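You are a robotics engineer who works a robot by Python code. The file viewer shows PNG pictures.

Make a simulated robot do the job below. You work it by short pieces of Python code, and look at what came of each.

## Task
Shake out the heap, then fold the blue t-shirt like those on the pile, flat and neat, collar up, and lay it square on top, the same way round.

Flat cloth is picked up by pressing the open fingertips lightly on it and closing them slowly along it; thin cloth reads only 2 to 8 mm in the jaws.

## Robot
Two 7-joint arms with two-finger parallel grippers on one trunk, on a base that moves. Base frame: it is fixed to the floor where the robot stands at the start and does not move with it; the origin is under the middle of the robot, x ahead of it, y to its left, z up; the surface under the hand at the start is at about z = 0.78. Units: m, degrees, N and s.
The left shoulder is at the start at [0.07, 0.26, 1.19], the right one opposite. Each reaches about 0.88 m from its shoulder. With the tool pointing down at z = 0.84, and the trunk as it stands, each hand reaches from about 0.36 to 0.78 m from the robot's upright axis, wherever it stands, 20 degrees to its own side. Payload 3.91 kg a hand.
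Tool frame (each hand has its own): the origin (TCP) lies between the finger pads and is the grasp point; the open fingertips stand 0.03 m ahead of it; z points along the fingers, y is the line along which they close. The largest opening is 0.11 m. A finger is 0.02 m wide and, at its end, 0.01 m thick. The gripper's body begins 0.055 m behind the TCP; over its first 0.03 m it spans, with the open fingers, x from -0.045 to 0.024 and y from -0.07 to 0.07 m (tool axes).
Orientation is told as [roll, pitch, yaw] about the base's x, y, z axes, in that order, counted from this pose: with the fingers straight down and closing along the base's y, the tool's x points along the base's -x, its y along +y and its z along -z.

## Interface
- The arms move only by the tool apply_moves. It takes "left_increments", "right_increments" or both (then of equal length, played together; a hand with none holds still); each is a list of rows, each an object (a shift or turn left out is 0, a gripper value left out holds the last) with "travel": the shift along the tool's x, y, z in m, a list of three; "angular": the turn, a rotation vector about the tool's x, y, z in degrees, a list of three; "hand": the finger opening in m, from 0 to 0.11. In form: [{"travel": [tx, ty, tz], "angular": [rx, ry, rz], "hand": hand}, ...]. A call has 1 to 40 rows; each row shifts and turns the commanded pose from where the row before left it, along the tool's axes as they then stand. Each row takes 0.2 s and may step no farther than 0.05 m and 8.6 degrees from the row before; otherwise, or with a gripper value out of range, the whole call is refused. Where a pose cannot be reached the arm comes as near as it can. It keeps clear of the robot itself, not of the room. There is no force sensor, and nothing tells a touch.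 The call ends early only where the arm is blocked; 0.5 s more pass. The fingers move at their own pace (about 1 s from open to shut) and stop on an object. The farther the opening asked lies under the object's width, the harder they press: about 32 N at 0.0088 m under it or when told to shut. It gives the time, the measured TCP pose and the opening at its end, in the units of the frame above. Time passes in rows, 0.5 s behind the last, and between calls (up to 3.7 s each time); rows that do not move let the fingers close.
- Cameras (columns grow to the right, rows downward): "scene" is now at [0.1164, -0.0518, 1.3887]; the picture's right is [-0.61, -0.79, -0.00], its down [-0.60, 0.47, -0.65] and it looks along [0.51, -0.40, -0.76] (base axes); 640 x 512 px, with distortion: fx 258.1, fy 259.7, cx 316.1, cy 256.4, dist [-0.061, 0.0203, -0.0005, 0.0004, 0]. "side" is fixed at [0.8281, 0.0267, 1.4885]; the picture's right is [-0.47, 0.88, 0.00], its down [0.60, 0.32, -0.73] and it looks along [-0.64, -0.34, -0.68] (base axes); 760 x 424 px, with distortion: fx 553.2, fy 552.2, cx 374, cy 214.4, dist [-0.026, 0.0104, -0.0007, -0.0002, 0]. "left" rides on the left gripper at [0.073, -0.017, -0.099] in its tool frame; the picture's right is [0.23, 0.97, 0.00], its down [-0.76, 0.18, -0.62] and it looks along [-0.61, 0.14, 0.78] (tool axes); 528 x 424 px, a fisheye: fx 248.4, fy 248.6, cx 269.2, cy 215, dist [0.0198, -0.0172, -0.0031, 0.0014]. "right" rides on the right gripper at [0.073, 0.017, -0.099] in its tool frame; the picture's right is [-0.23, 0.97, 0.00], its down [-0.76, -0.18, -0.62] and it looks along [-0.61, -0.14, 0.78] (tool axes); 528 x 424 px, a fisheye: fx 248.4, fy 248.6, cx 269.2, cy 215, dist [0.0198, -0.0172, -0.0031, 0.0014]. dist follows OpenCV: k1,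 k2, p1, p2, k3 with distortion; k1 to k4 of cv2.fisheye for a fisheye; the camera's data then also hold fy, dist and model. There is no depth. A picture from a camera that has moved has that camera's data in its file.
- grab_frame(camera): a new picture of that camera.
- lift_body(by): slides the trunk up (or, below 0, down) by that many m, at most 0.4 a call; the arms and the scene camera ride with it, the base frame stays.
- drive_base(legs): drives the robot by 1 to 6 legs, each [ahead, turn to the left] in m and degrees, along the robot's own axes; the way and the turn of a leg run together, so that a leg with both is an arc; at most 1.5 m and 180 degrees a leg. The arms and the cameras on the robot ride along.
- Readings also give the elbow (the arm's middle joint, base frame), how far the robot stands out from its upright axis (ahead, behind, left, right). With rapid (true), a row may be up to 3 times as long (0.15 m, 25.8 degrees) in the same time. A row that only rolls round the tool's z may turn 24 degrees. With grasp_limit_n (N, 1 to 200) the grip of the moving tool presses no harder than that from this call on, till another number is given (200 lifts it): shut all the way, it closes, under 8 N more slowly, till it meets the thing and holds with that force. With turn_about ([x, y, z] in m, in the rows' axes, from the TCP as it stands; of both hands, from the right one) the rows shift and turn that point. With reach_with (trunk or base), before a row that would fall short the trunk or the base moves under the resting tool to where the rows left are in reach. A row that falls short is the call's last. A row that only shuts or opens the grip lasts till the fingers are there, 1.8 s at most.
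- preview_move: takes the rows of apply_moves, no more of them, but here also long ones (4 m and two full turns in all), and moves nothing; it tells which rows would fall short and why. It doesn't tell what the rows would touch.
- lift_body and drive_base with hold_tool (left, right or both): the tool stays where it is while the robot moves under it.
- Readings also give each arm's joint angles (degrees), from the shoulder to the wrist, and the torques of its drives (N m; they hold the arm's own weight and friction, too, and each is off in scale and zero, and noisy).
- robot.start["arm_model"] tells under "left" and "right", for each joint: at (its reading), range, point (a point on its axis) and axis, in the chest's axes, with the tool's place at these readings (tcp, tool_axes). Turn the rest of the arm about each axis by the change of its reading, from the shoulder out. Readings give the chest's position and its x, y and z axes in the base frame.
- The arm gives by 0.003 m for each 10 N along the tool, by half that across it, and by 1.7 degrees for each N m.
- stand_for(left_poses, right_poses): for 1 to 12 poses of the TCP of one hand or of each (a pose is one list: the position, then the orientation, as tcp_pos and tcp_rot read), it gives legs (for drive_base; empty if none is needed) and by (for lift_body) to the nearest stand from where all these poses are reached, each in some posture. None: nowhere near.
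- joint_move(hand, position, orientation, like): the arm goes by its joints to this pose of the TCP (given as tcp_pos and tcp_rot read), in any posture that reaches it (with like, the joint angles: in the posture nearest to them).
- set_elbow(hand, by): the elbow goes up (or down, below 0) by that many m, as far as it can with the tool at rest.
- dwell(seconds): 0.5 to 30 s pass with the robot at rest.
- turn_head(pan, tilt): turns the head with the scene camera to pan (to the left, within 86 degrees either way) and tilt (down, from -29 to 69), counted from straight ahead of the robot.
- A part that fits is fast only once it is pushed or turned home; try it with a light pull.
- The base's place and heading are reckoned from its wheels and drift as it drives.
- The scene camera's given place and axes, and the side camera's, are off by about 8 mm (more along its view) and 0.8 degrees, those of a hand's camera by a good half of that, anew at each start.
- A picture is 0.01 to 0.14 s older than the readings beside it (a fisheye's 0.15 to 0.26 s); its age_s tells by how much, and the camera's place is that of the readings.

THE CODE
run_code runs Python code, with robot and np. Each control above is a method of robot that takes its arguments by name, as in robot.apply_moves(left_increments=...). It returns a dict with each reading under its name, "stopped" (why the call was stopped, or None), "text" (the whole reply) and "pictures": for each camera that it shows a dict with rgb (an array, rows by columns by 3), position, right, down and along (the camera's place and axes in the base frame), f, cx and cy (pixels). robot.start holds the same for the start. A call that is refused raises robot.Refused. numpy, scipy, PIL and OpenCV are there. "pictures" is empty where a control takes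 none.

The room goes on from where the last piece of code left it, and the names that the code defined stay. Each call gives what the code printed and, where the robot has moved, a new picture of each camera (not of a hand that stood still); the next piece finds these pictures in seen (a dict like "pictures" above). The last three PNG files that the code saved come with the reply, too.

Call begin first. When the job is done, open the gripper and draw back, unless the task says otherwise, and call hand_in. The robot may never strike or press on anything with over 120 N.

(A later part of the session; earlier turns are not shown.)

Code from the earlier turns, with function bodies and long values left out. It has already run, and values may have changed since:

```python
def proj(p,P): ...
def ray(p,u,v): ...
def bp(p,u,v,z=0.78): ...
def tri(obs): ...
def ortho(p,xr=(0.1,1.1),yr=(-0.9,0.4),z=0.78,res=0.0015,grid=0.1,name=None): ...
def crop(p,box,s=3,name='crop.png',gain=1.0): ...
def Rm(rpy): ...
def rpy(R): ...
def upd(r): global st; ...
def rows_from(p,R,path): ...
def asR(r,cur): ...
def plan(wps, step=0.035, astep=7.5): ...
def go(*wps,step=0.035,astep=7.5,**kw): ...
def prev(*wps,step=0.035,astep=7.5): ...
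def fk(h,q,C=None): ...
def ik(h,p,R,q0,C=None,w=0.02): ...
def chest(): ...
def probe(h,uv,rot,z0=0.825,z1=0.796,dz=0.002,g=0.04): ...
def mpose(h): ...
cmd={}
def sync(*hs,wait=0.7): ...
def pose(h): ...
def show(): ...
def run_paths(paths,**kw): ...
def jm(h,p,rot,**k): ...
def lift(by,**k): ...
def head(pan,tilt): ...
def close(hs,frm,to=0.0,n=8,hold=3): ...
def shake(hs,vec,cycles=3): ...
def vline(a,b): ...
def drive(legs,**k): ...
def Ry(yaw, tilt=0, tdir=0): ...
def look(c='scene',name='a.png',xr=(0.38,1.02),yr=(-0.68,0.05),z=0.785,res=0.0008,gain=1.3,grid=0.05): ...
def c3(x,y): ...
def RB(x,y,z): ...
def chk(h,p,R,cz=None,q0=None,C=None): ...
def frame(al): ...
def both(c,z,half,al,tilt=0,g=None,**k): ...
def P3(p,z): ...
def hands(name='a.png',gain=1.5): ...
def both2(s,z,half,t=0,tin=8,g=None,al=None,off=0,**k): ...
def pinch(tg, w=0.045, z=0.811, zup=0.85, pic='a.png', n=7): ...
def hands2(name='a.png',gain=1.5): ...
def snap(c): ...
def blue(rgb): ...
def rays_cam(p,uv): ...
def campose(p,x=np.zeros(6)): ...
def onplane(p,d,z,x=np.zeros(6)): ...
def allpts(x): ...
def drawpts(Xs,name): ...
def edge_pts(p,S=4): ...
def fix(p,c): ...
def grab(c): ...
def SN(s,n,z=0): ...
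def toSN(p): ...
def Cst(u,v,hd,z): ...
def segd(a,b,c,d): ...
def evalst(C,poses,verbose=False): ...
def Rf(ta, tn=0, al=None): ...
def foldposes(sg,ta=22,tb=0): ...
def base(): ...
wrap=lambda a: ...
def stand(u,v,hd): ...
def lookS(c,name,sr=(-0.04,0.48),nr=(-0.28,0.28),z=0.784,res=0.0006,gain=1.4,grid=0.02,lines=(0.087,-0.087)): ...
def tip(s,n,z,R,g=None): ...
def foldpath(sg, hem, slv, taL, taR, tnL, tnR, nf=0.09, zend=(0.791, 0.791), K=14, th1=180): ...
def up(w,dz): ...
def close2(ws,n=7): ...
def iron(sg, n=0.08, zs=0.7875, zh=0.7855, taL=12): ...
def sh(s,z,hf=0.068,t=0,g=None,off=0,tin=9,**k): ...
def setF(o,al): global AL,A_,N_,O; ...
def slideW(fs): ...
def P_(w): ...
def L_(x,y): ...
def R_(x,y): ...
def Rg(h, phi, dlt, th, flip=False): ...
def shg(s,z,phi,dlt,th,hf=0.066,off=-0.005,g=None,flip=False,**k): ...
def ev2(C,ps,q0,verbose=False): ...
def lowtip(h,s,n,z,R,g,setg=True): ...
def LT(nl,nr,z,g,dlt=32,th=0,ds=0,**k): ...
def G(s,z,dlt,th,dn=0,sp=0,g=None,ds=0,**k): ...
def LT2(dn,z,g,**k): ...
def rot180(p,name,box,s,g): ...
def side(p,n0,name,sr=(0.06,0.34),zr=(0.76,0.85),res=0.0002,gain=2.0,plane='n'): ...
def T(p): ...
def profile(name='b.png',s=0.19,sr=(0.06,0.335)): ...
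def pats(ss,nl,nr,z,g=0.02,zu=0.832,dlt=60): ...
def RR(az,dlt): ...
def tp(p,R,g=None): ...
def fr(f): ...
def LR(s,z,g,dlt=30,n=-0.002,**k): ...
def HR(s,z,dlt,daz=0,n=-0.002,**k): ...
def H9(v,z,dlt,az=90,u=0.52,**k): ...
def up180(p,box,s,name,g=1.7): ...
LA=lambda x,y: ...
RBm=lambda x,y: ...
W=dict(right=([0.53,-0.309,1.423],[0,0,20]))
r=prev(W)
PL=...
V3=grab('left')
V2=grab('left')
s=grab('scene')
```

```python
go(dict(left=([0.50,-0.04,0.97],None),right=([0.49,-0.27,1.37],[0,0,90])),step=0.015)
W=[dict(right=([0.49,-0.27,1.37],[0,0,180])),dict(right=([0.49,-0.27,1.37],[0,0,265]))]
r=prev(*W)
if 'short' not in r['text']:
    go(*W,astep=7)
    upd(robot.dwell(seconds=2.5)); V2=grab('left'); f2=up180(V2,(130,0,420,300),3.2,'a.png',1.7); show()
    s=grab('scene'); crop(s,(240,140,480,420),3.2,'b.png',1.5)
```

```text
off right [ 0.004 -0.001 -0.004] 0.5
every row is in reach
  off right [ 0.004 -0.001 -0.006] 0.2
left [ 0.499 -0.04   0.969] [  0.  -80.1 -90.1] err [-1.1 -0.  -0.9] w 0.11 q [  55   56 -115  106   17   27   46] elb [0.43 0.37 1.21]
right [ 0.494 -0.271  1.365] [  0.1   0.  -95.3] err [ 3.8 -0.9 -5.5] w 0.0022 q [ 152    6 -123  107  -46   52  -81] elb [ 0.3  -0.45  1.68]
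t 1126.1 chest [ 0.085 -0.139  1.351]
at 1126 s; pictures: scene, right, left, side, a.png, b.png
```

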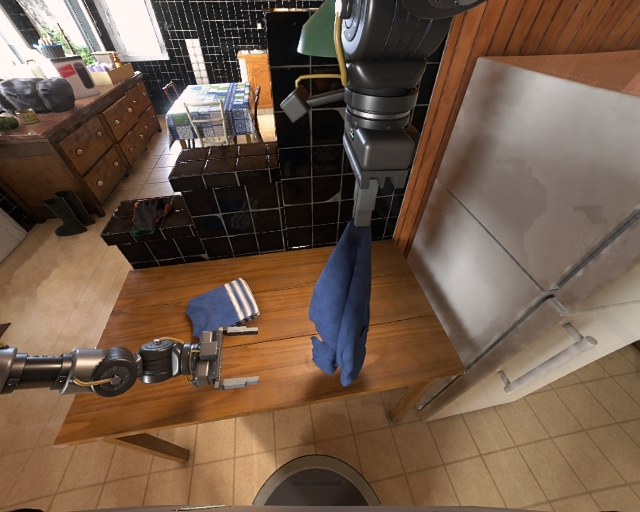

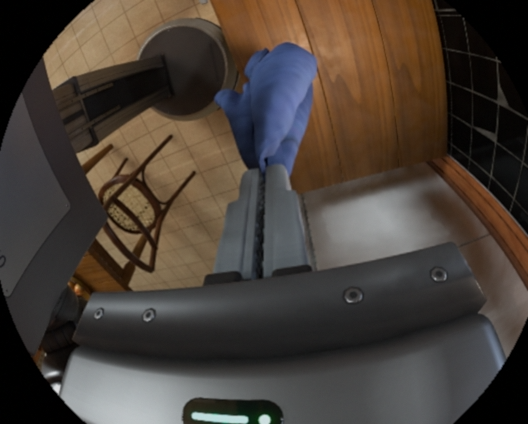

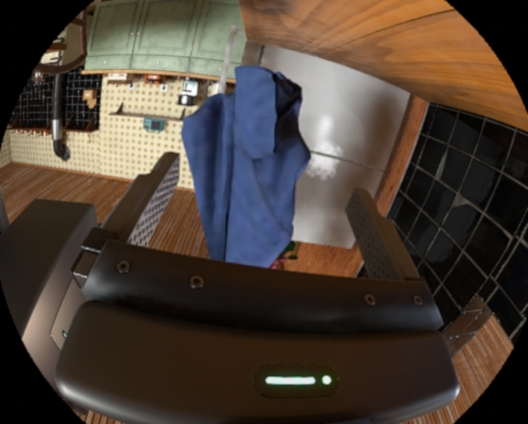

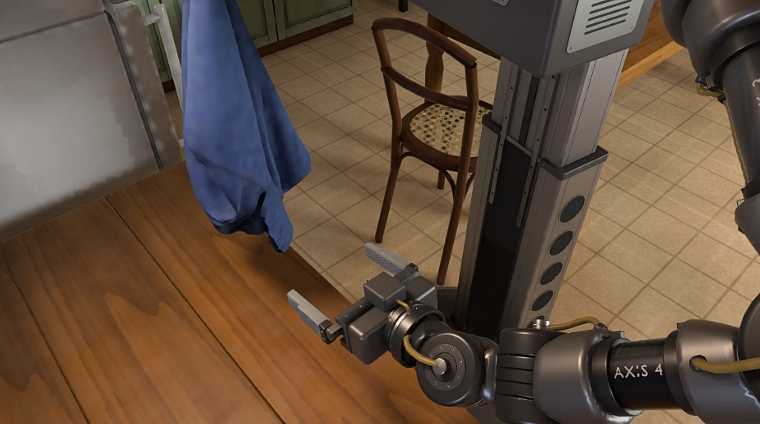

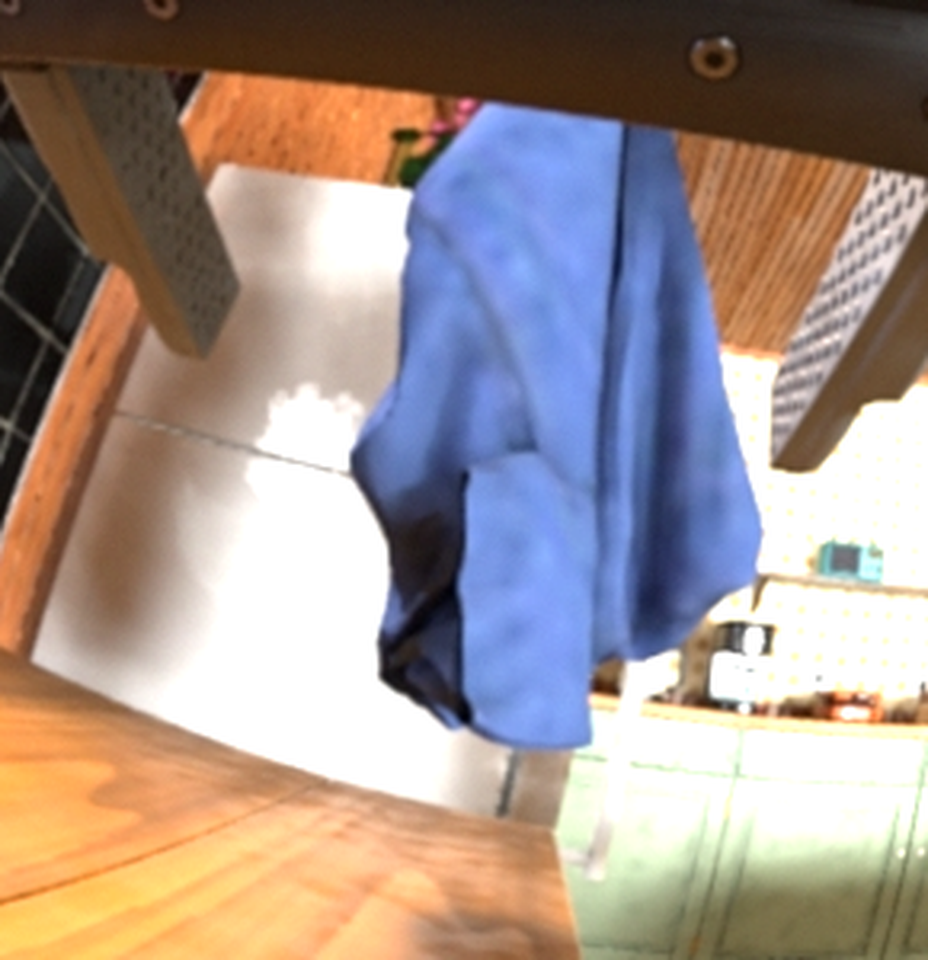

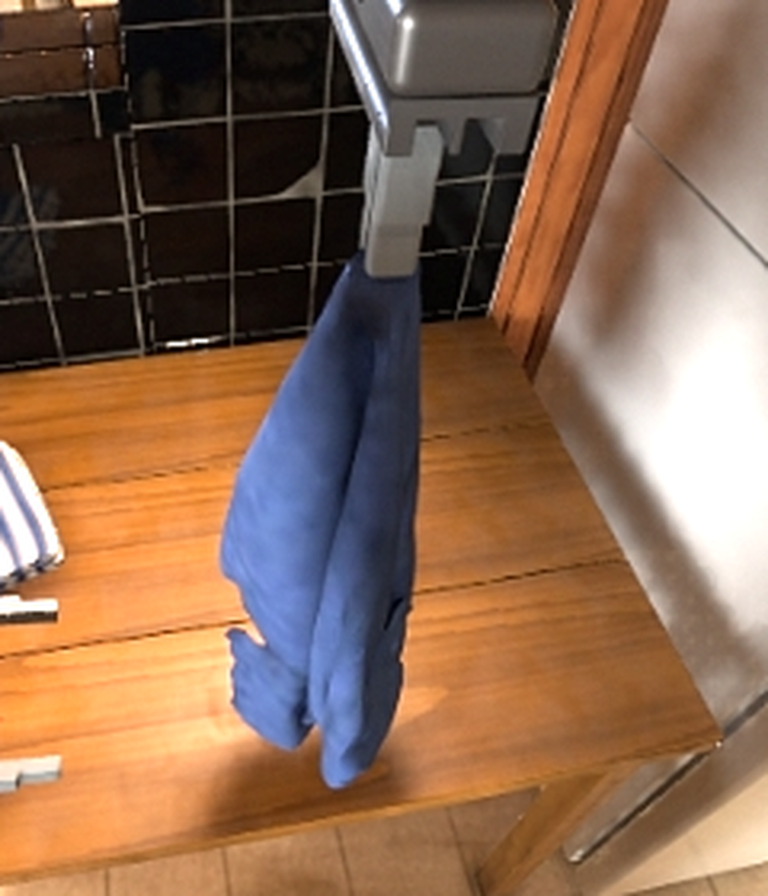

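```python
fs=lambda x,y:(s,240+x/3.2,140+y/3.2)
for a,b in(((468,470),(230,632)),((470,722),(235,705)),((585,745),(295,748))):
    X,e=tri([f2(*a),fs(*b)]); print(X.round(3),e)
go(dict(left=([0.53,-0.09,0.96],Rg('left',90,10,90),0.11)))
upd(robot.dwell(seconds=0.7)); V3=grab('left'); f3=up180(V3,(130,0,420,300),3.2,'a.png',1.7); show()
```

```text
[ 0.512 -0.202  0.975] [array([-1. , -0.8]), array([-0.2, -0.6])]
[ 0.491 -0.202  0.89 ] [array([-1.7, -1.1]), array([-0.1, -0.9])]
[ 0.45  -0.244  0.887] [array([-1.2, -0.6]), array([-0. , -0.7])]
left [ 0.532 -0.091  0.96 ] [  0.  -80.1 -90.1] err [ 1.6 -1.5 -0.1] w 0.11 q [  56   48 -114  100   18   24   51] elb [0.46 0.33 1.19]
right [ 0.492 -0.272  1.366] [  0.1   0.  -95.3] err [ 1.8 -1.6 -4.1] w 0.0022 q [ 152    6 -123  107  -46   52  -81] elb [ 0.3  -0.45  1.68]
t 1128.2 chest [ 0.085 -0.14   1.35 ]
at 1129 s; pictures: scene, left, side, a.png
```

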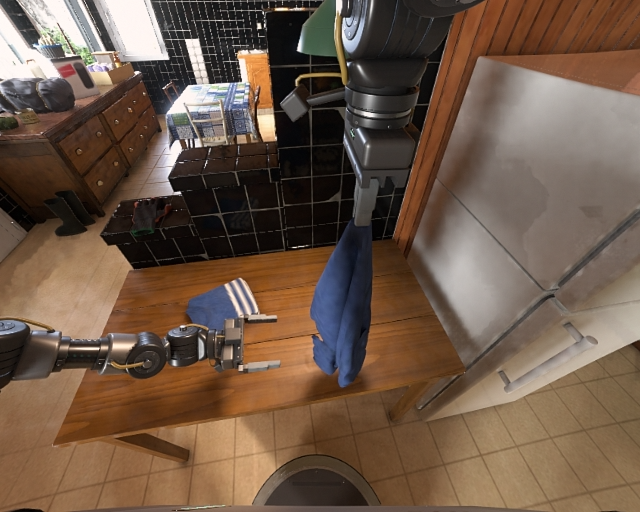

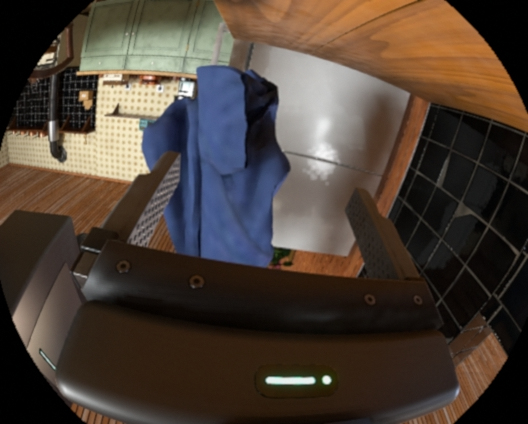

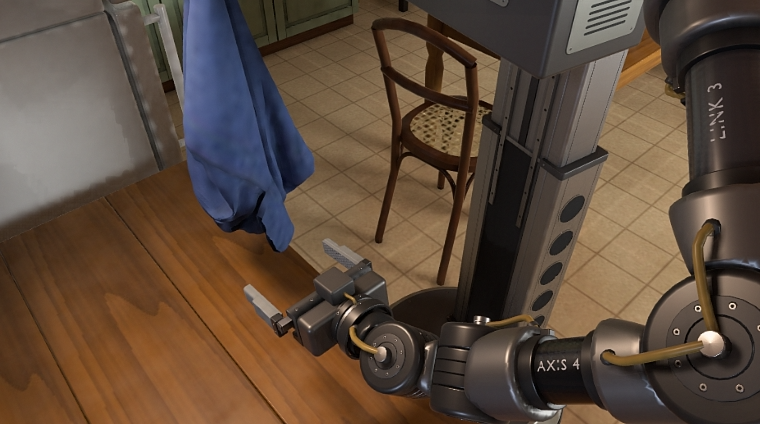

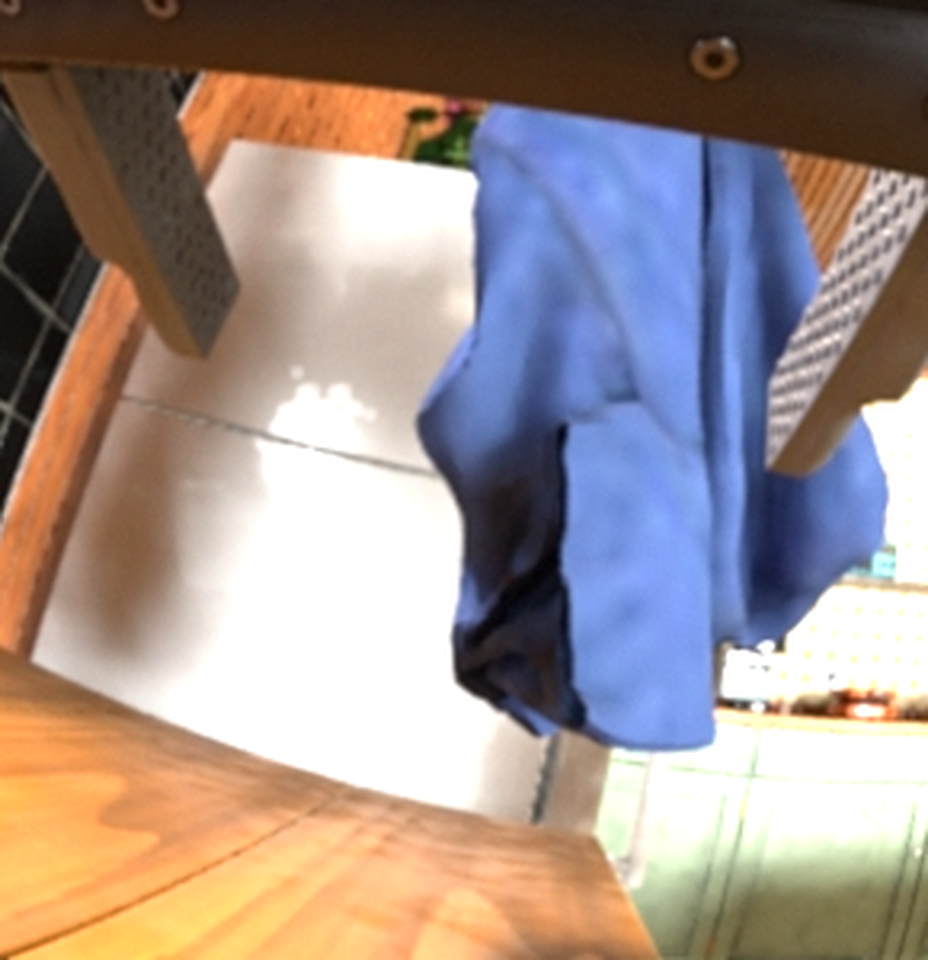

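```python
for a,b in(((468,470),(568,425)),((470,722),(582,728)),((585,745),(710,742))):
    X,e=tri([f2(*a),f3(*b)]); print(X.round(3),e)
RS=Rg('left',108,12,90)
W=[dict(left=([0.508,-0.15,0.915],RS,0.06)),dict(left=([0.488,-0.205,0.908],RS,0.06),step=0.015)]
r=prev(*W)
if 'short' not in r['text']:
    go(*W); upd(robot.dwell(seconds=0.7)); V4=grab('left'); f4=up180(V4,(130,0,420,300),3.2,'a.png',1.7); show()
    s=grab('scene'); crop(s,(260,300,400,420),6,'b.png',1.5)
```

```text
[ 0.513 -0.202  0.975] [array([-0.2, -0.4]), array([0.2, 0.5])]
[ 0.493 -0.196  0.891] [array([ 0. , -0.3]), array([-0. ,  0.4])]
[ 0.454 -0.214  0.89 ] [array([-0. ,  0.6]), array([-0. , -0.7])]
every row is in reach
left [ 0.49  -0.203  0.91 ] [-179.   -84.1   88.7] err [1.6 1.6 1.6] w 0.0596 q [  39   28 -106   81   31   34   49] elb [0.43 0.22 1.08]
right [ 0.492 -0.272  1.366] [  0.1   0.  -95.3] err [ 1.7 -1.6 -4.1] w 0.0022 q [ 152    6 -123  107  -46   52  -81] elb [ 0.3  -0.45  1.68]
t 1131.8 chest [ 0.086 -0.139  1.351]
at 1132 s; pictures: scene, left, side, a.png, b.png
```

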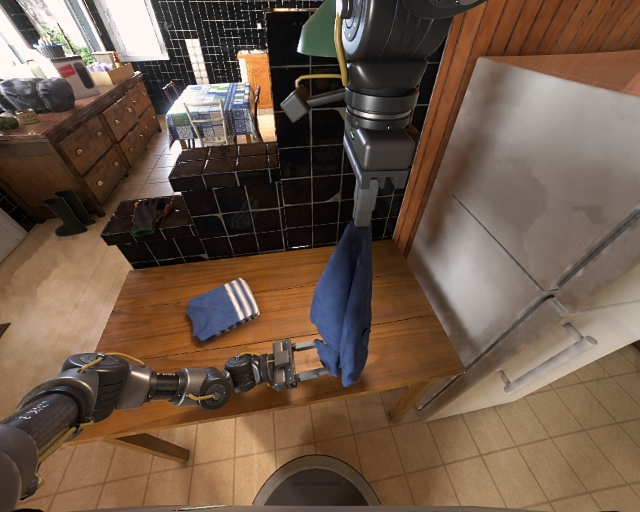

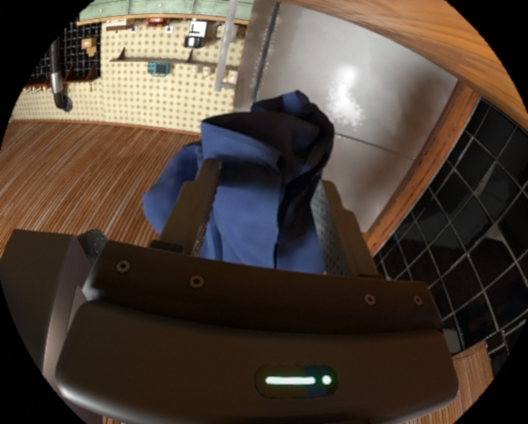

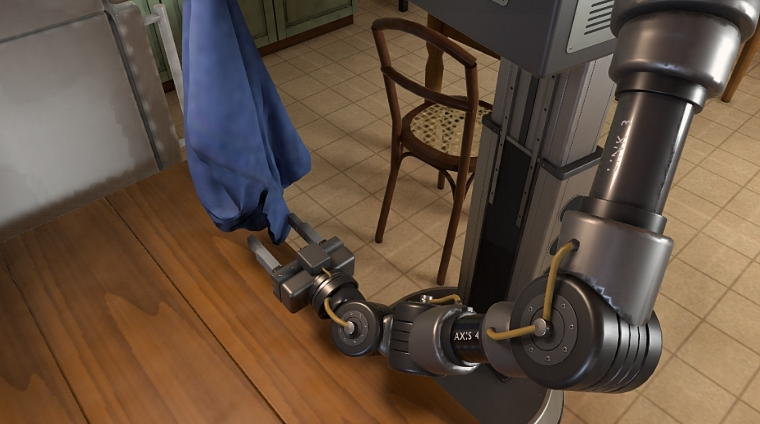

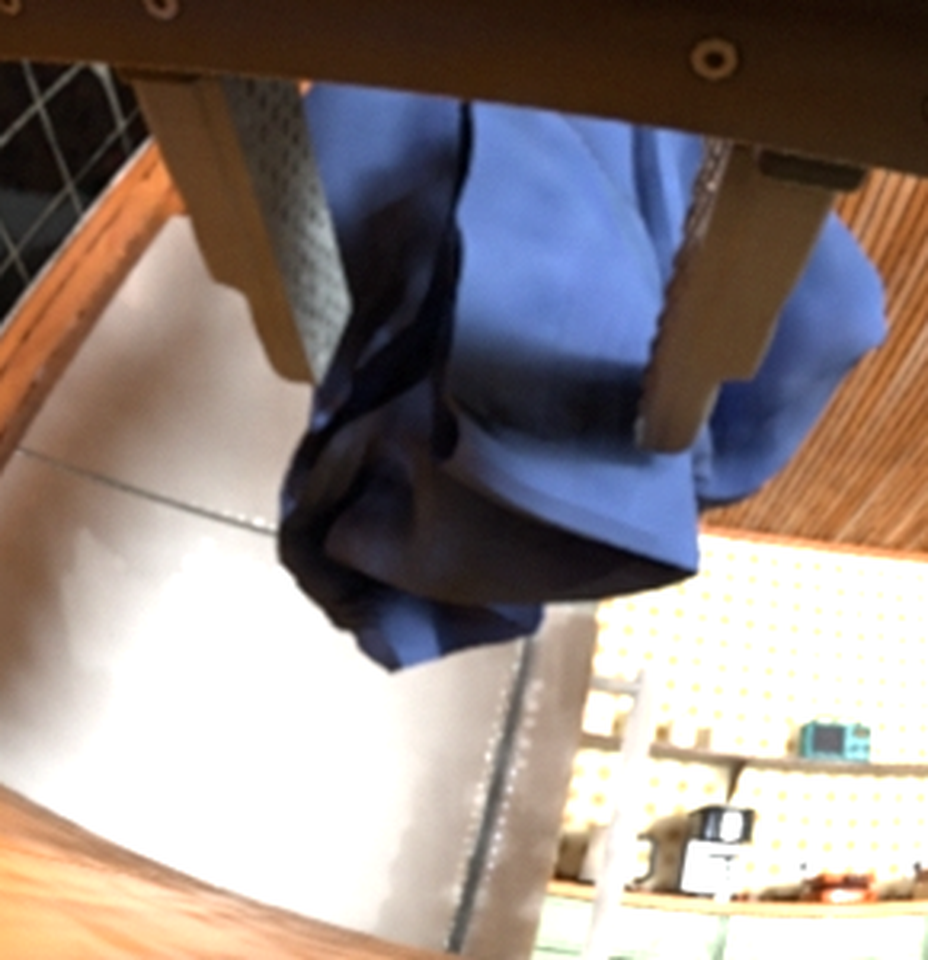

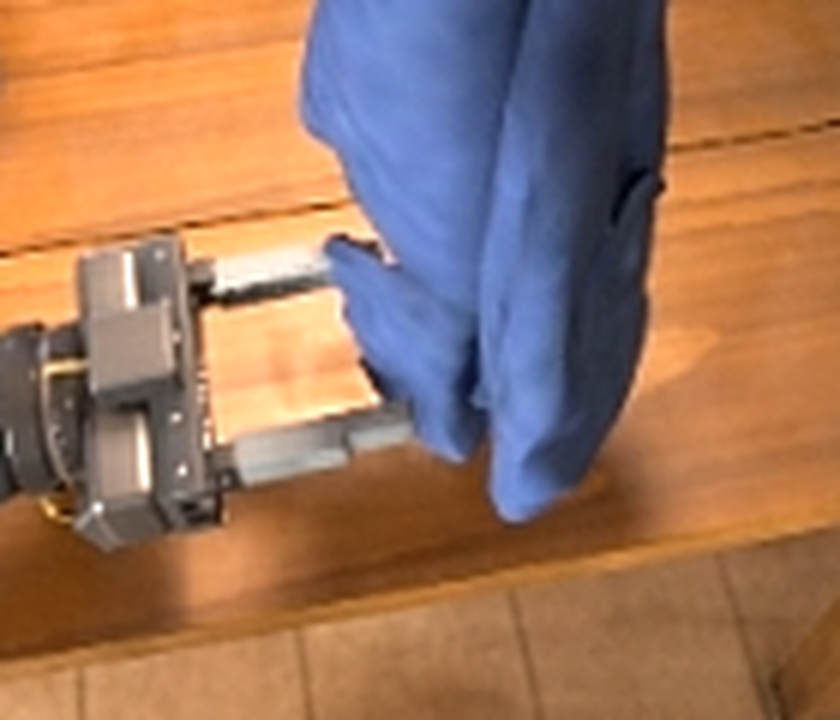

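```python
p0,R0=cmd['left']; c=R0[:,1]*np.sign(R0[0,1]); print(c.round(2))
go(*[dict(left=(p0-c*0.024*f+R0[:,2]*0.006*f,None,float(0.06*(1-f)))) for f in np.linspace(0,1,8)[1:]],dict(left=(None,None,0.0),n=3))
show(); V4=grab('left'); f4=up180(V4,(130,0,420,300),3.2,'a.png',1.9)
```

```text
[ 1. -0.  0.]
  off left [-0.     0.002  0.001] 123.7
left [ 0.464 -0.209  0.909] [-178.7  -84.    88.3] err [-0.4  1.8  0.6] w 0.003 q [  38   28 -107   84   31   31   46] elb [0.43 0.22 1.07]
right [ 0.492 -0.272  1.366] [  0.1   0.  -95.3] err [ 1.8 -1.6 -4.1] w 0.0022 q [ 152    6 -123  107  -46   52  -81] elb [ 0.3  -0.45  1.68]
t 1134.4 chest [ 0.086 -0.139  1.351]
at 1134 s; pictures: scene, left, side, a.png
```

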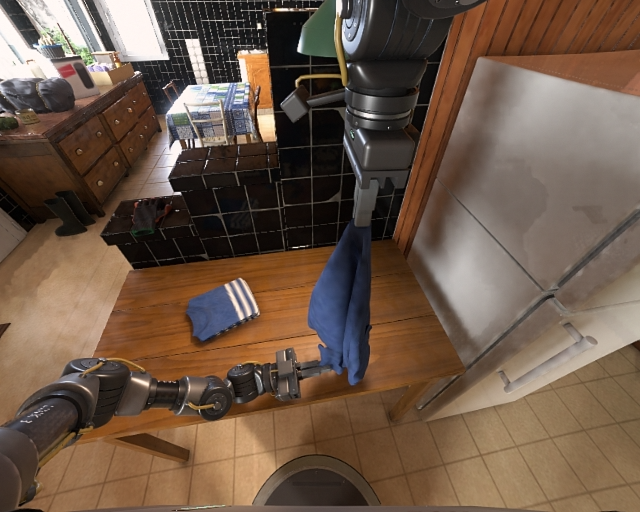

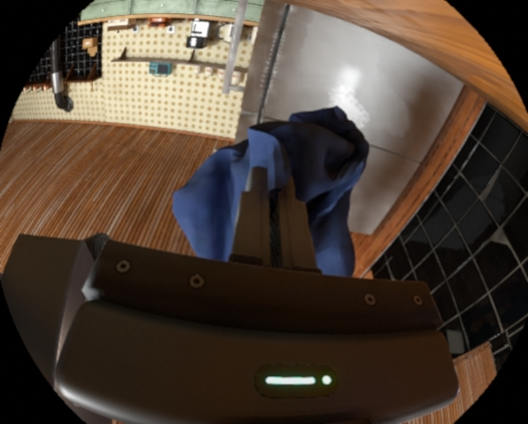

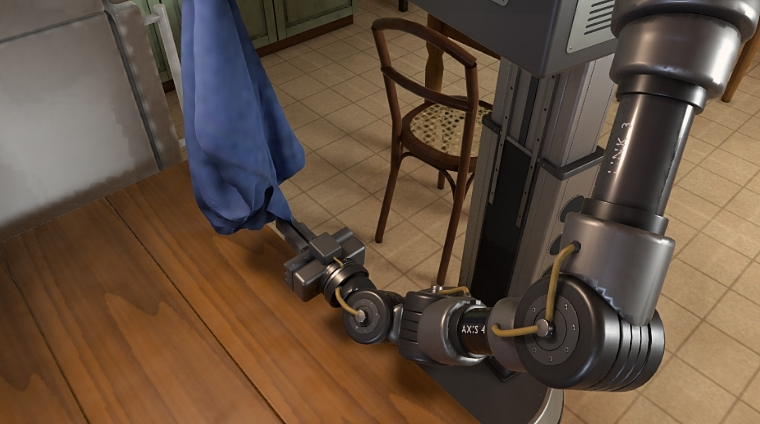

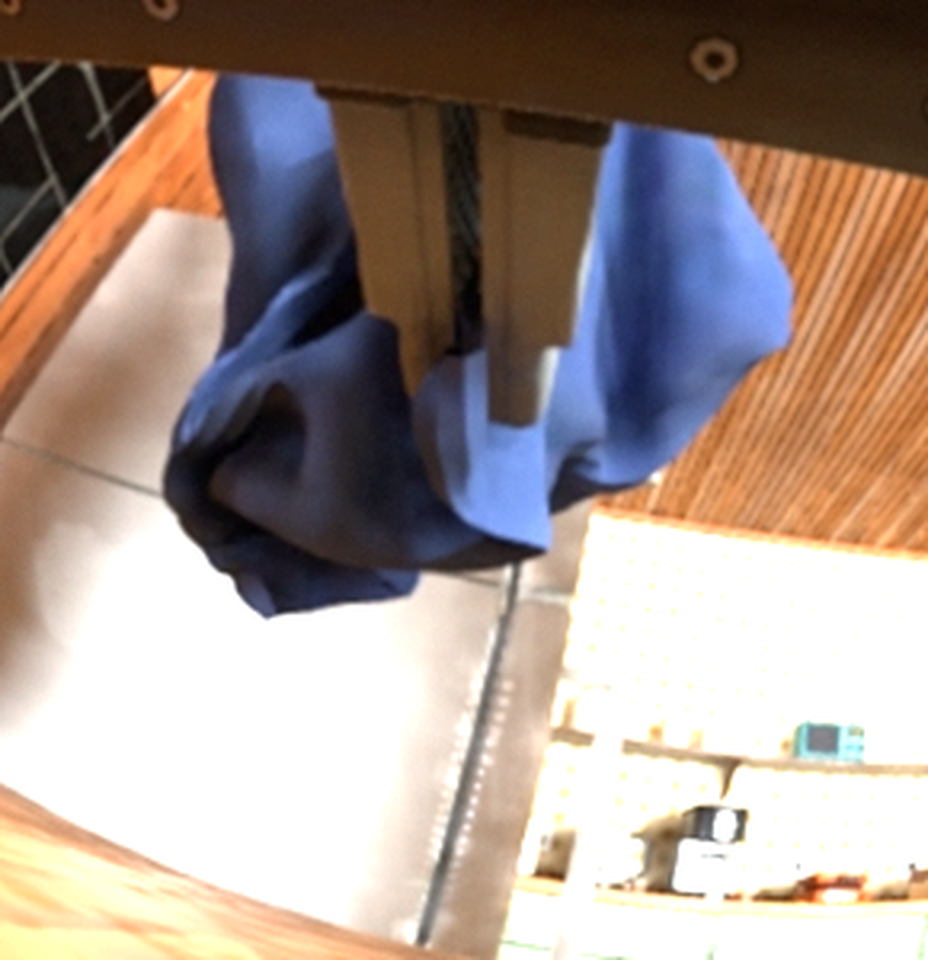

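```python
R0=np.diag([-1.,1,-1]); sync(); show()
W=[dict(left=([0.50,-0.13,1.0],Rg('left',90,25,90)),right=([0.51,-0.33,1.33],[0,0,200])),
   dict(left=([0.53,-0.04,1.15],Rg('left',90,45,90)),right=([0.53,-0.40,1.25],[0,0,140])),
   dict(left=([0.55,-0.01,1.21],Rg('left',90,55,90)),right=([0.54,-0.44,1.21],[0,0,95]))]
r=prev(*W,step=0.025)
if 'short' not in r['text']:
    go(*W,step=0.025); upd(robot.dwell(seconds=1.5)); show()
    s=grab('scene'); crop(s,(220,200,460,440),4,'b.png',1.5)
```

```text
left [ 0.464 -0.209  0.909] [-178.8  -84.    88.5] err [0. 0. 0.] w 0.003 q [  38   28 -107   84   31   31   46] elb [0.43 0.22 1.07]
right [ 0.492 -0.272  1.366] [  0.1   0.  -95.3] err [0. 0. 0.] w 0.0022 q [ 152    6 -123  107  -46   52  -81] elb [ 0.3  -0.45  1.68]
t 1135.1 chest [ 0.086 -0.139  1.351]
every row is in reach
left [ 0.551 -0.012  1.21 ] [ -0.1 -35.1 -89.6] err [ 1.  -1.8 -0.5] w 0.003 q [ 119   56 -113  130  -45   15   91] elb [0.46 0.36 1.45]
right [ 0.542 -0.44   1.209] [ 0.3 -0.4 95. ] err [ 2.   0.5 -1.1] w 0.0021 q [ 127   26 -124  110  -64   26   65] elb [ 0.37 -0.6   1.55]
t 1142.2 chest [ 0.086 -0.139  1.351]
at 1142 s; pictures: scene, right, left, side, b.png
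```

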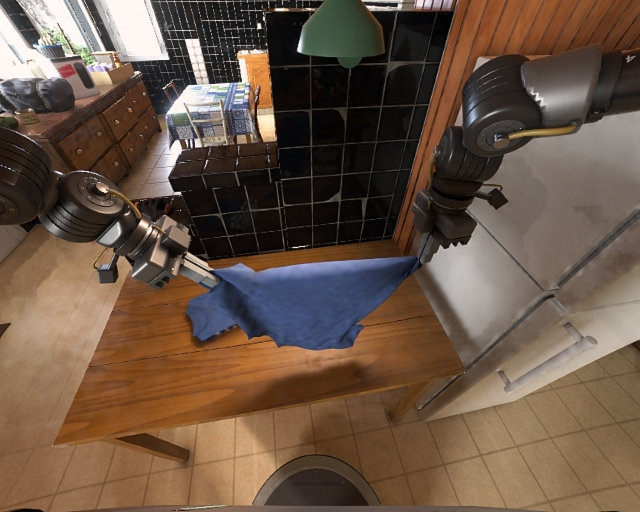

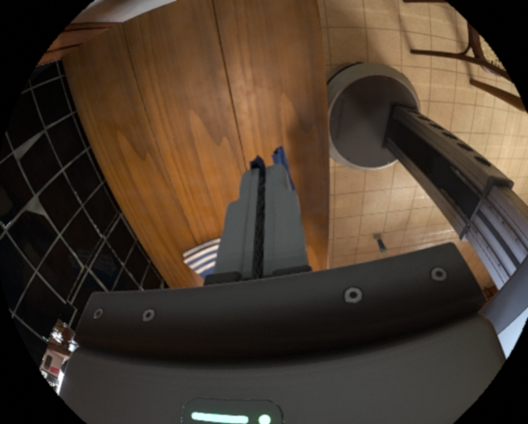

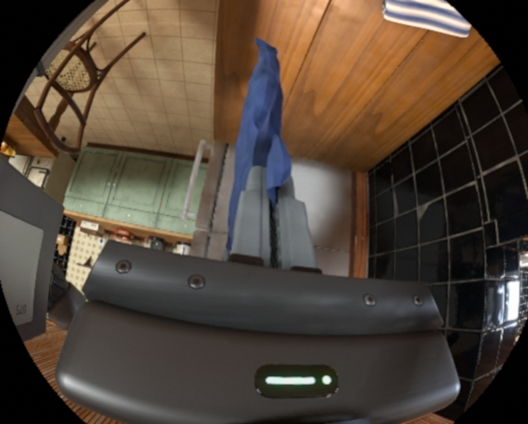

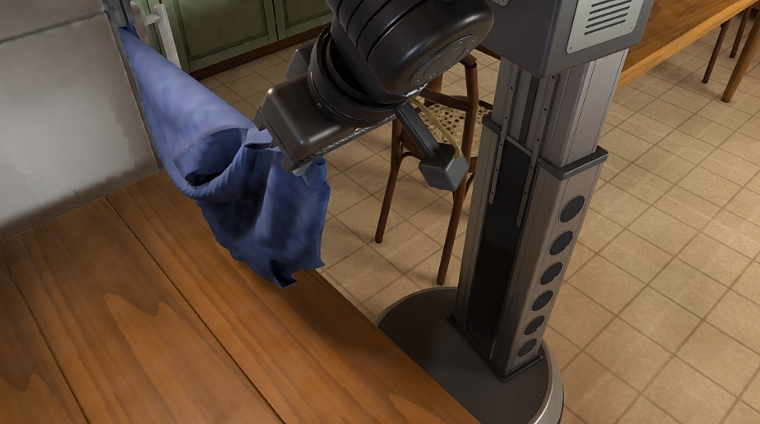

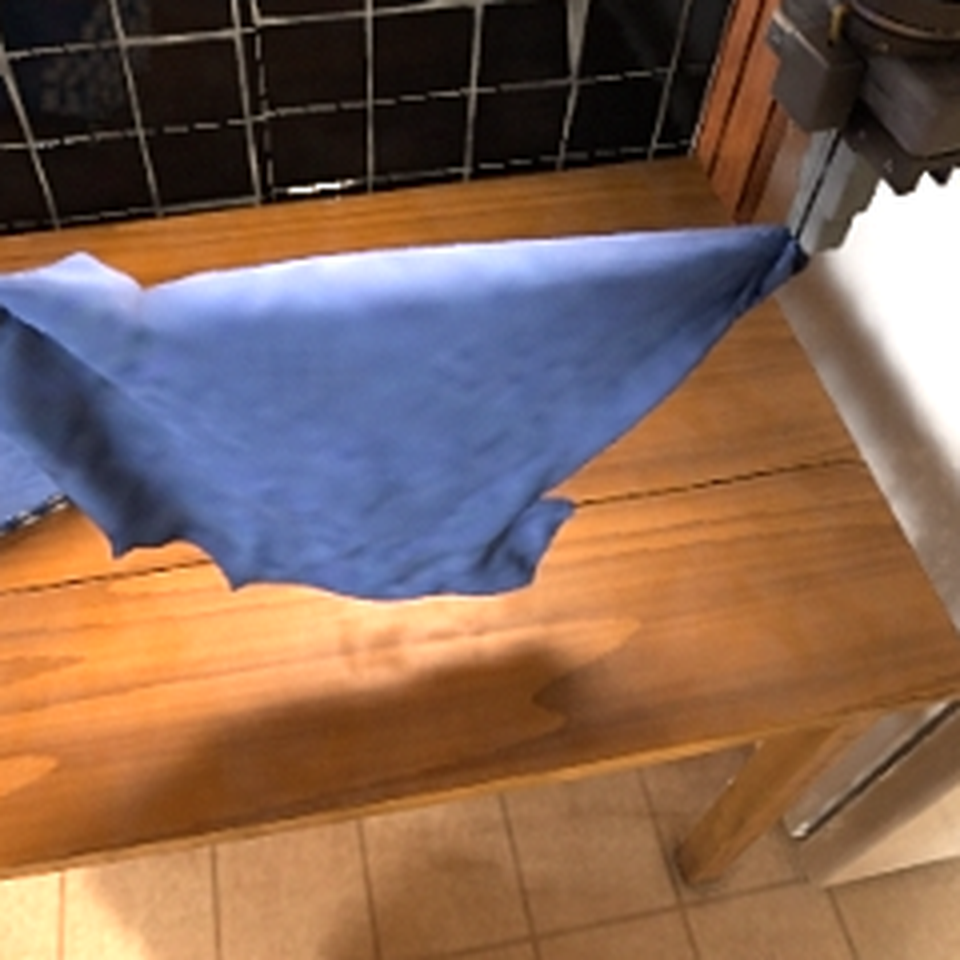

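```python
go(dict(left=([0.55,-0.015,1.25],None),right=([0.54,-0.435,1.25],None)),step=0.015)
shake(['left','right'],[0,0,-0.10],3)
upd(robot.dwell(seconds=2)); sync(); show()
sd=grab('side'); crop(sd,(60,0,360,300),3,'a.png',1.6)
```

```text
left [ 0.552 -0.017  1.247] [  0.  -35.1 -89.6] err [0. 0. 0.] w 0.003 q [ 123   55 -110  129  -47   20   95] elb [0.45 0.36 1.47]
right [ 0.542 -0.432  1.247] [ 0.3 -0.4 95. ] err [0. 0. 0.] w 0.0021 q [ 131   25 -123  108  -66   31   64] elb [ 0.36 -0.59  1.57]
t 1150.4 chest [ 0.086 -0.14   1.352]
at 1150 s; pictures: scene, right, left, side, a.png
```

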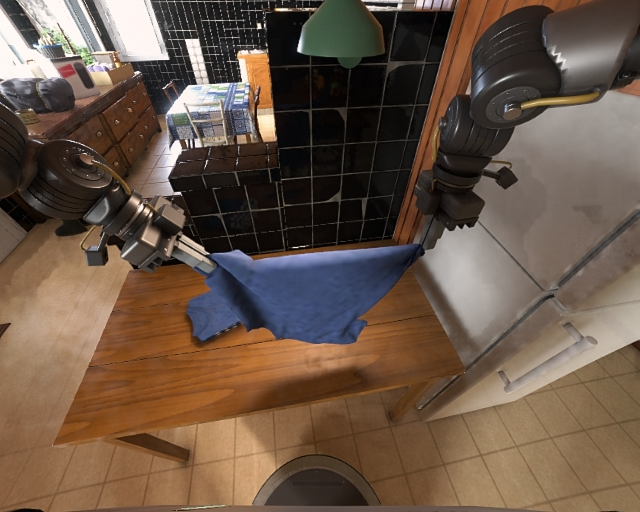

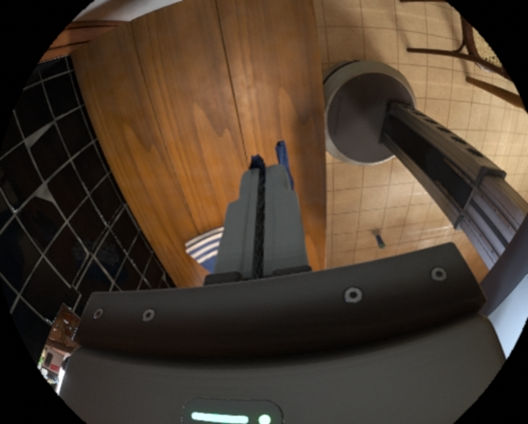

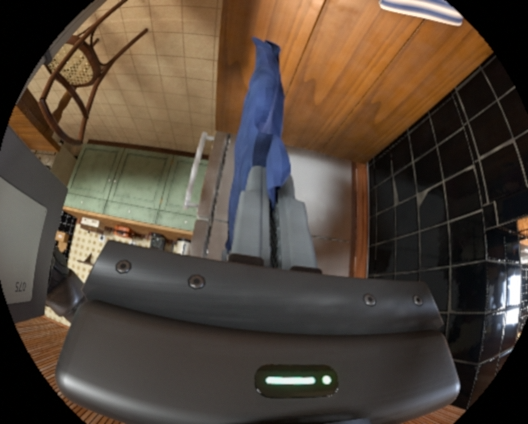

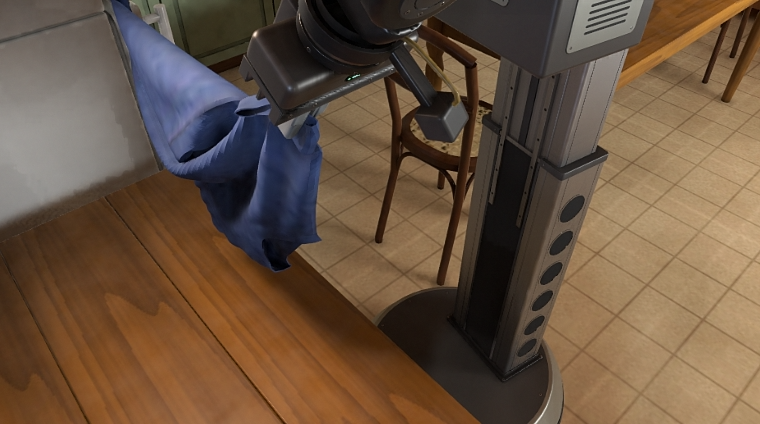

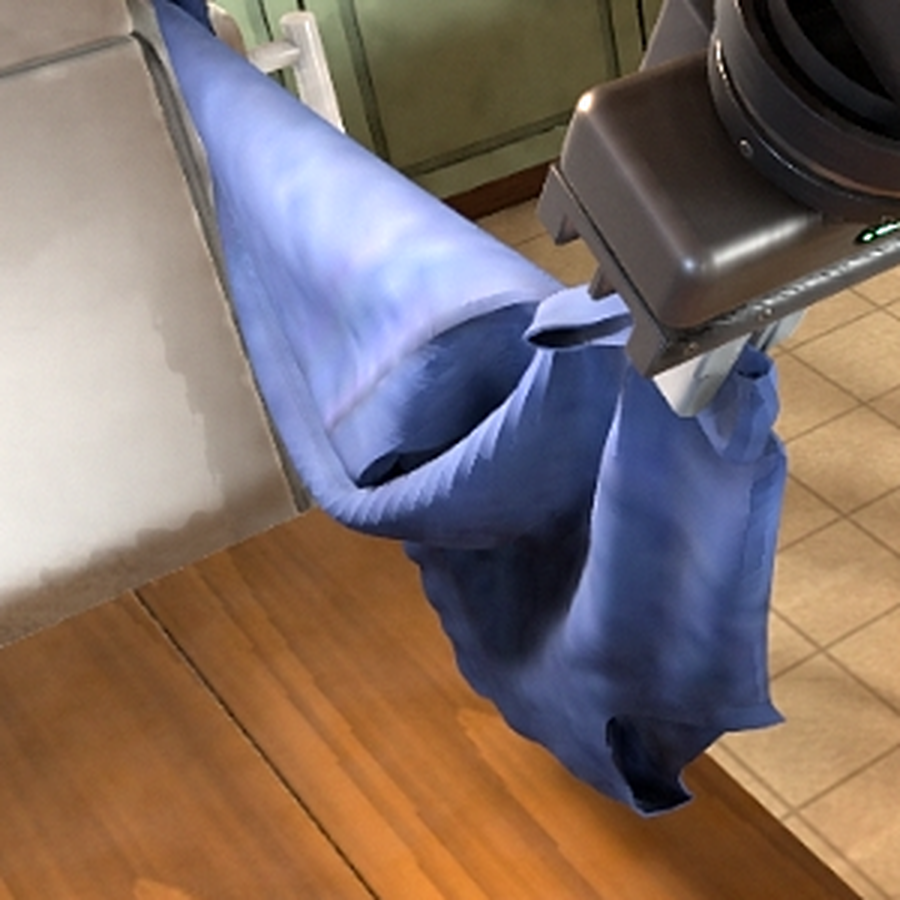

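```python
print(sd['position'].round(3),sd['along'].round(2))
W=[dict(left=([0.47,0.03,1.17],Rg('left',65,45,90)),right=([0.70,-0.325,1.17],Ry(125,10,0)))]
r=prev(*W,step=0.02)
if 'short' not in r['text']:
    go(*W,step=0.02); upd(robot.dwell(seconds=2)); show()
    sd=grab('side'); crop(sd,(0,30,330,330),3.3,'a.png',1.6)
```

```text
[0.766 0.315 1.488] [-0.48 -0.55 -0.68]
left hand would fall short: row 10, 11 (row 10: joint 3, 4 at its end (1 is at the shoulder); short by 0.012 m and 1.0 degrees; the last pose is in reach with the trunk moved by -0.1 m; with reach_with the robot looks for a place from which the rows are in reach)
at 1150 s; pictures: scene, side
```

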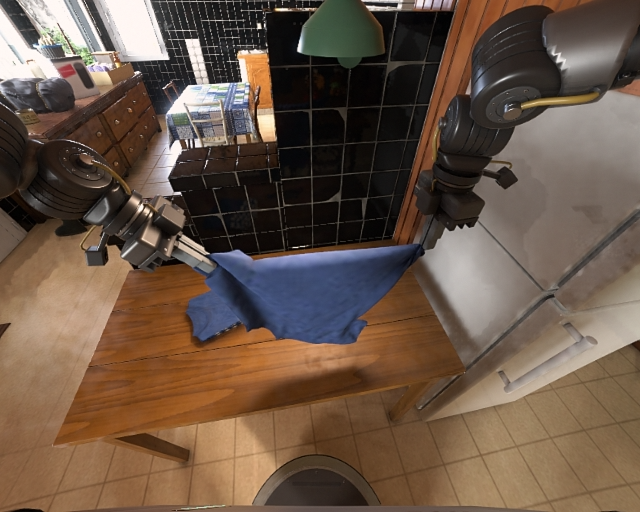

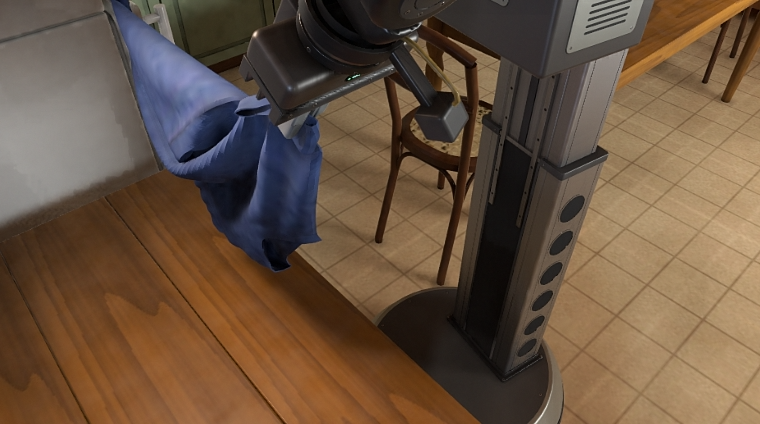

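```python
go(dict(left=([0.57,-0.02,1.20],None),right=([0.60,-0.435,1.20],None)),step=0.015)
drive([[0,30]]); upd(robot.dwell(seconds=1.5)); show()
sd=grab('side'); crop(sd,(170,20,560,380),2.8,'a.png',1.6)
```

```text
left [0.441 0.21  1.203] [  0.  -35.1 -59.2] err [-0.2  0.2  0. ] w 0.003 q [ 117   54 -113  126  -44   15   89] elb [0.17 0.48 1.45]
right [ 0.68  -0.134  1.201] [  0.3  -0.4 125.9] err [-0.2  0.2  0. ] w 0.0022 q [ 124   20 -128   95  -62   29   57] elb [ 0.57 -0.35  1.54]
t 1158.4 chest [ 0.086 -0.14   1.352]
at 1158 s; pictures: scene, right, left, side, a.png
```

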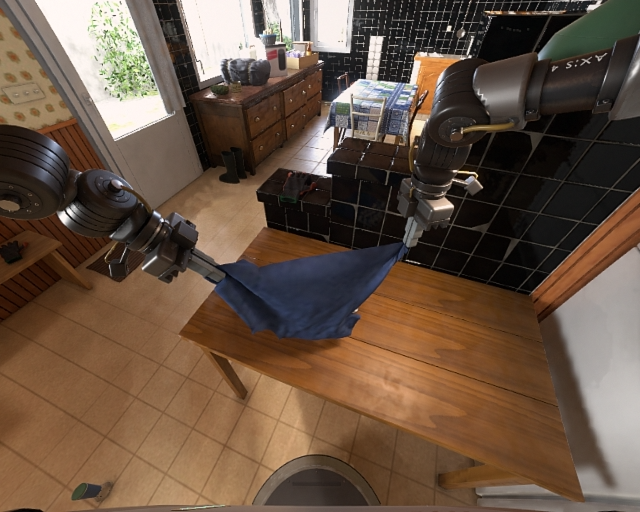

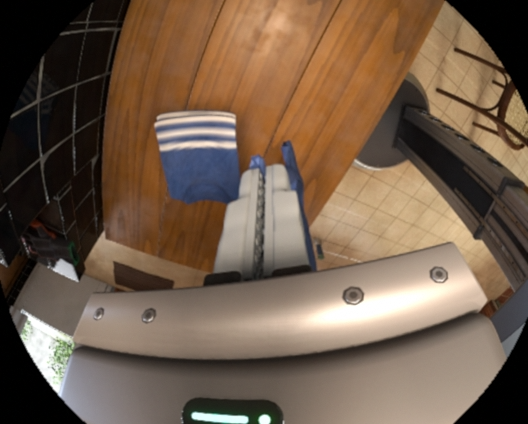

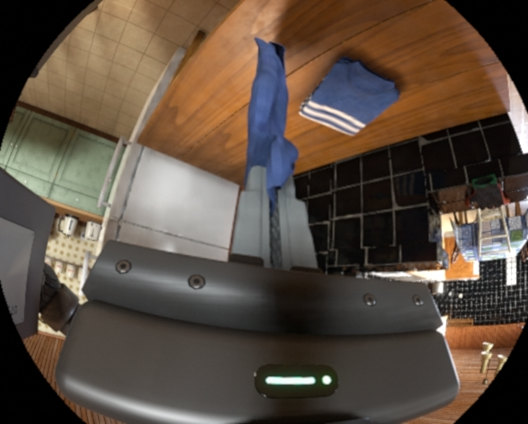

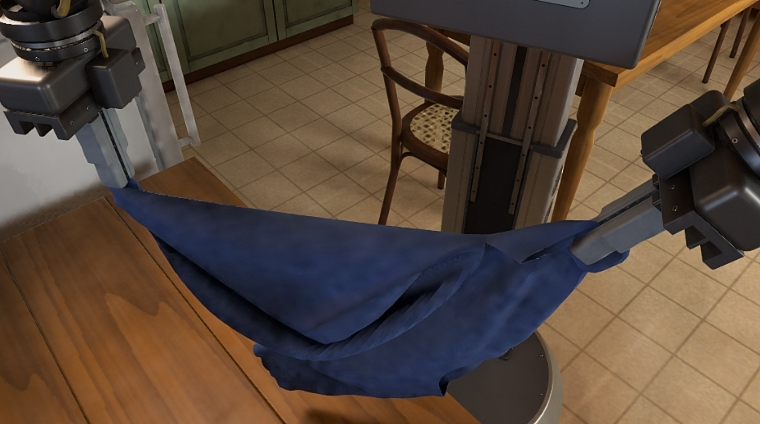

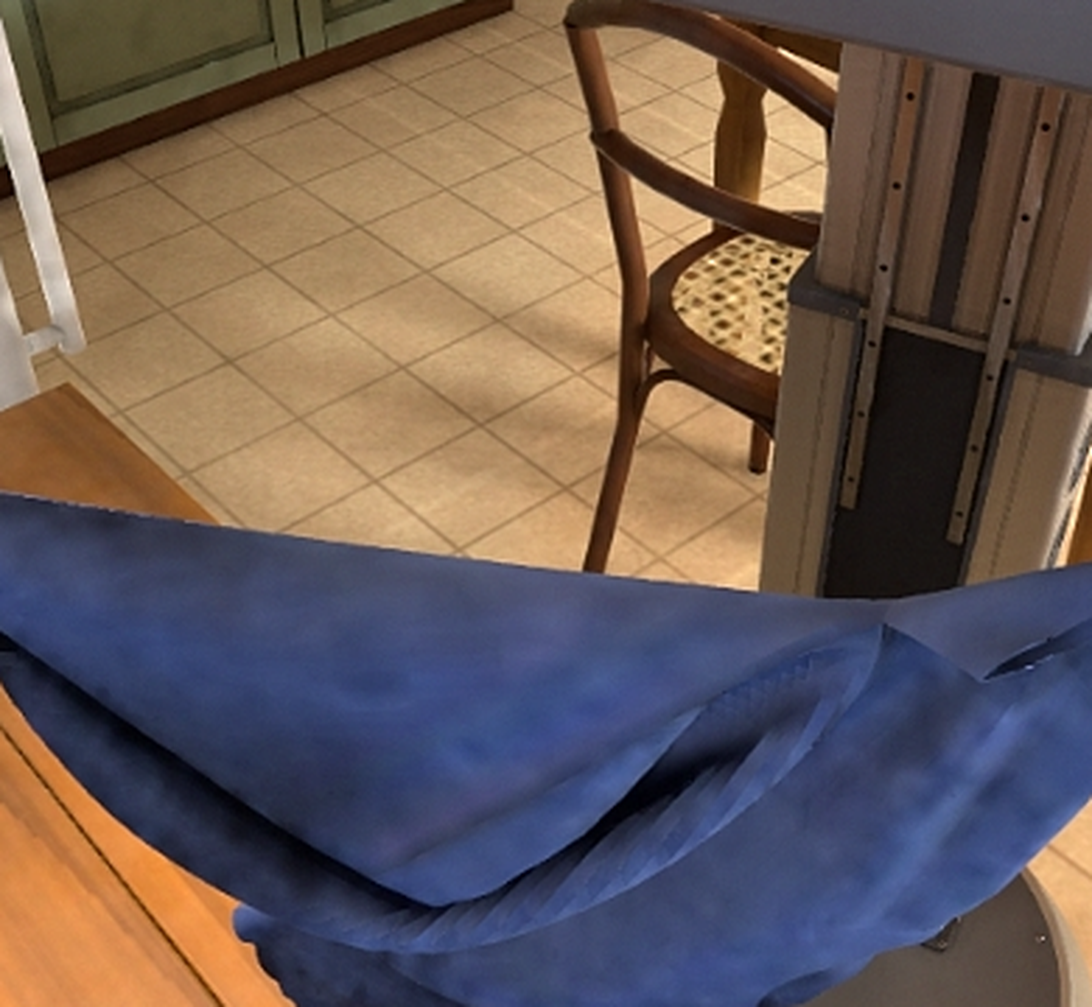

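```python
drive([[0,-30]]); print(np.round(base(),3))
W=[dict(left=([0.54,-0.10,1.32],Rg('left',90,50,90)),right=([0.57,-0.45,1.10],[0,0,95])),
   dict(left=([0.53,-0.22,1.40],Rg('left',90,45,90)),right=([0.56,-0.44,1.0],[0,0,95]))]
r=prev(*W,step=0.02)
if 'short' not in r['text']:
    go(*W,step=0.02); show()
    go(dict(right=(None,None,0.08),n=5),dict(right=([0.56,-0.50,1.05],None,0.11)))
    upd(robot.dwell(seconds=2)); show()
    sd=grab('side'); crop(sd,(60,0,360,300),3,'a.png',1.6)
```

```text
STOPPED: stopped in leg 1: the robot was blocked; the commanded pose is now the measured one
[ 0.085 -0.141  9.9  ]
every row is in reach
left [ 0.53  -0.222  1.4  ] [  0.3 -44.5 -90.2] err [-0.1 -2.2  0.1] w 0.003 q [124   5 -92  94 -36  30 108] elb [0.42 0.19 1.56]
right [ 0.558 -0.439  1.001] [-0.1 -0.1 95. ] err [-1.9  1.   1.2] w 0.0022 q [ 100   55 -125  120  -64   -8   66] elb [ 0.49 -0.63  1.37]
t 1167.4 chest [ 0.085 -0.14   1.353]
left [ 0.531 -0.22   1.402] [  0.4 -44.9 -90.2] err [ 1.1 -0.4  2.2] w 0.003 q [123   6 -91  95 -36  30 108] elb [0.42 0.2  1.56]
right [ 0.557 -0.499  1.05 ] [-0.2 -0.1 95. ] err [-2.7  1.4  0. ] w 0.11 q [ 108   66 -124  120  -71   -2   57] elb [ 0.43 -0.68  1.39]
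t 1172.9 chest [ 0.086 -0.139  1.353]
at 1174 s; pictures: scene, right, left, side, a.png
```

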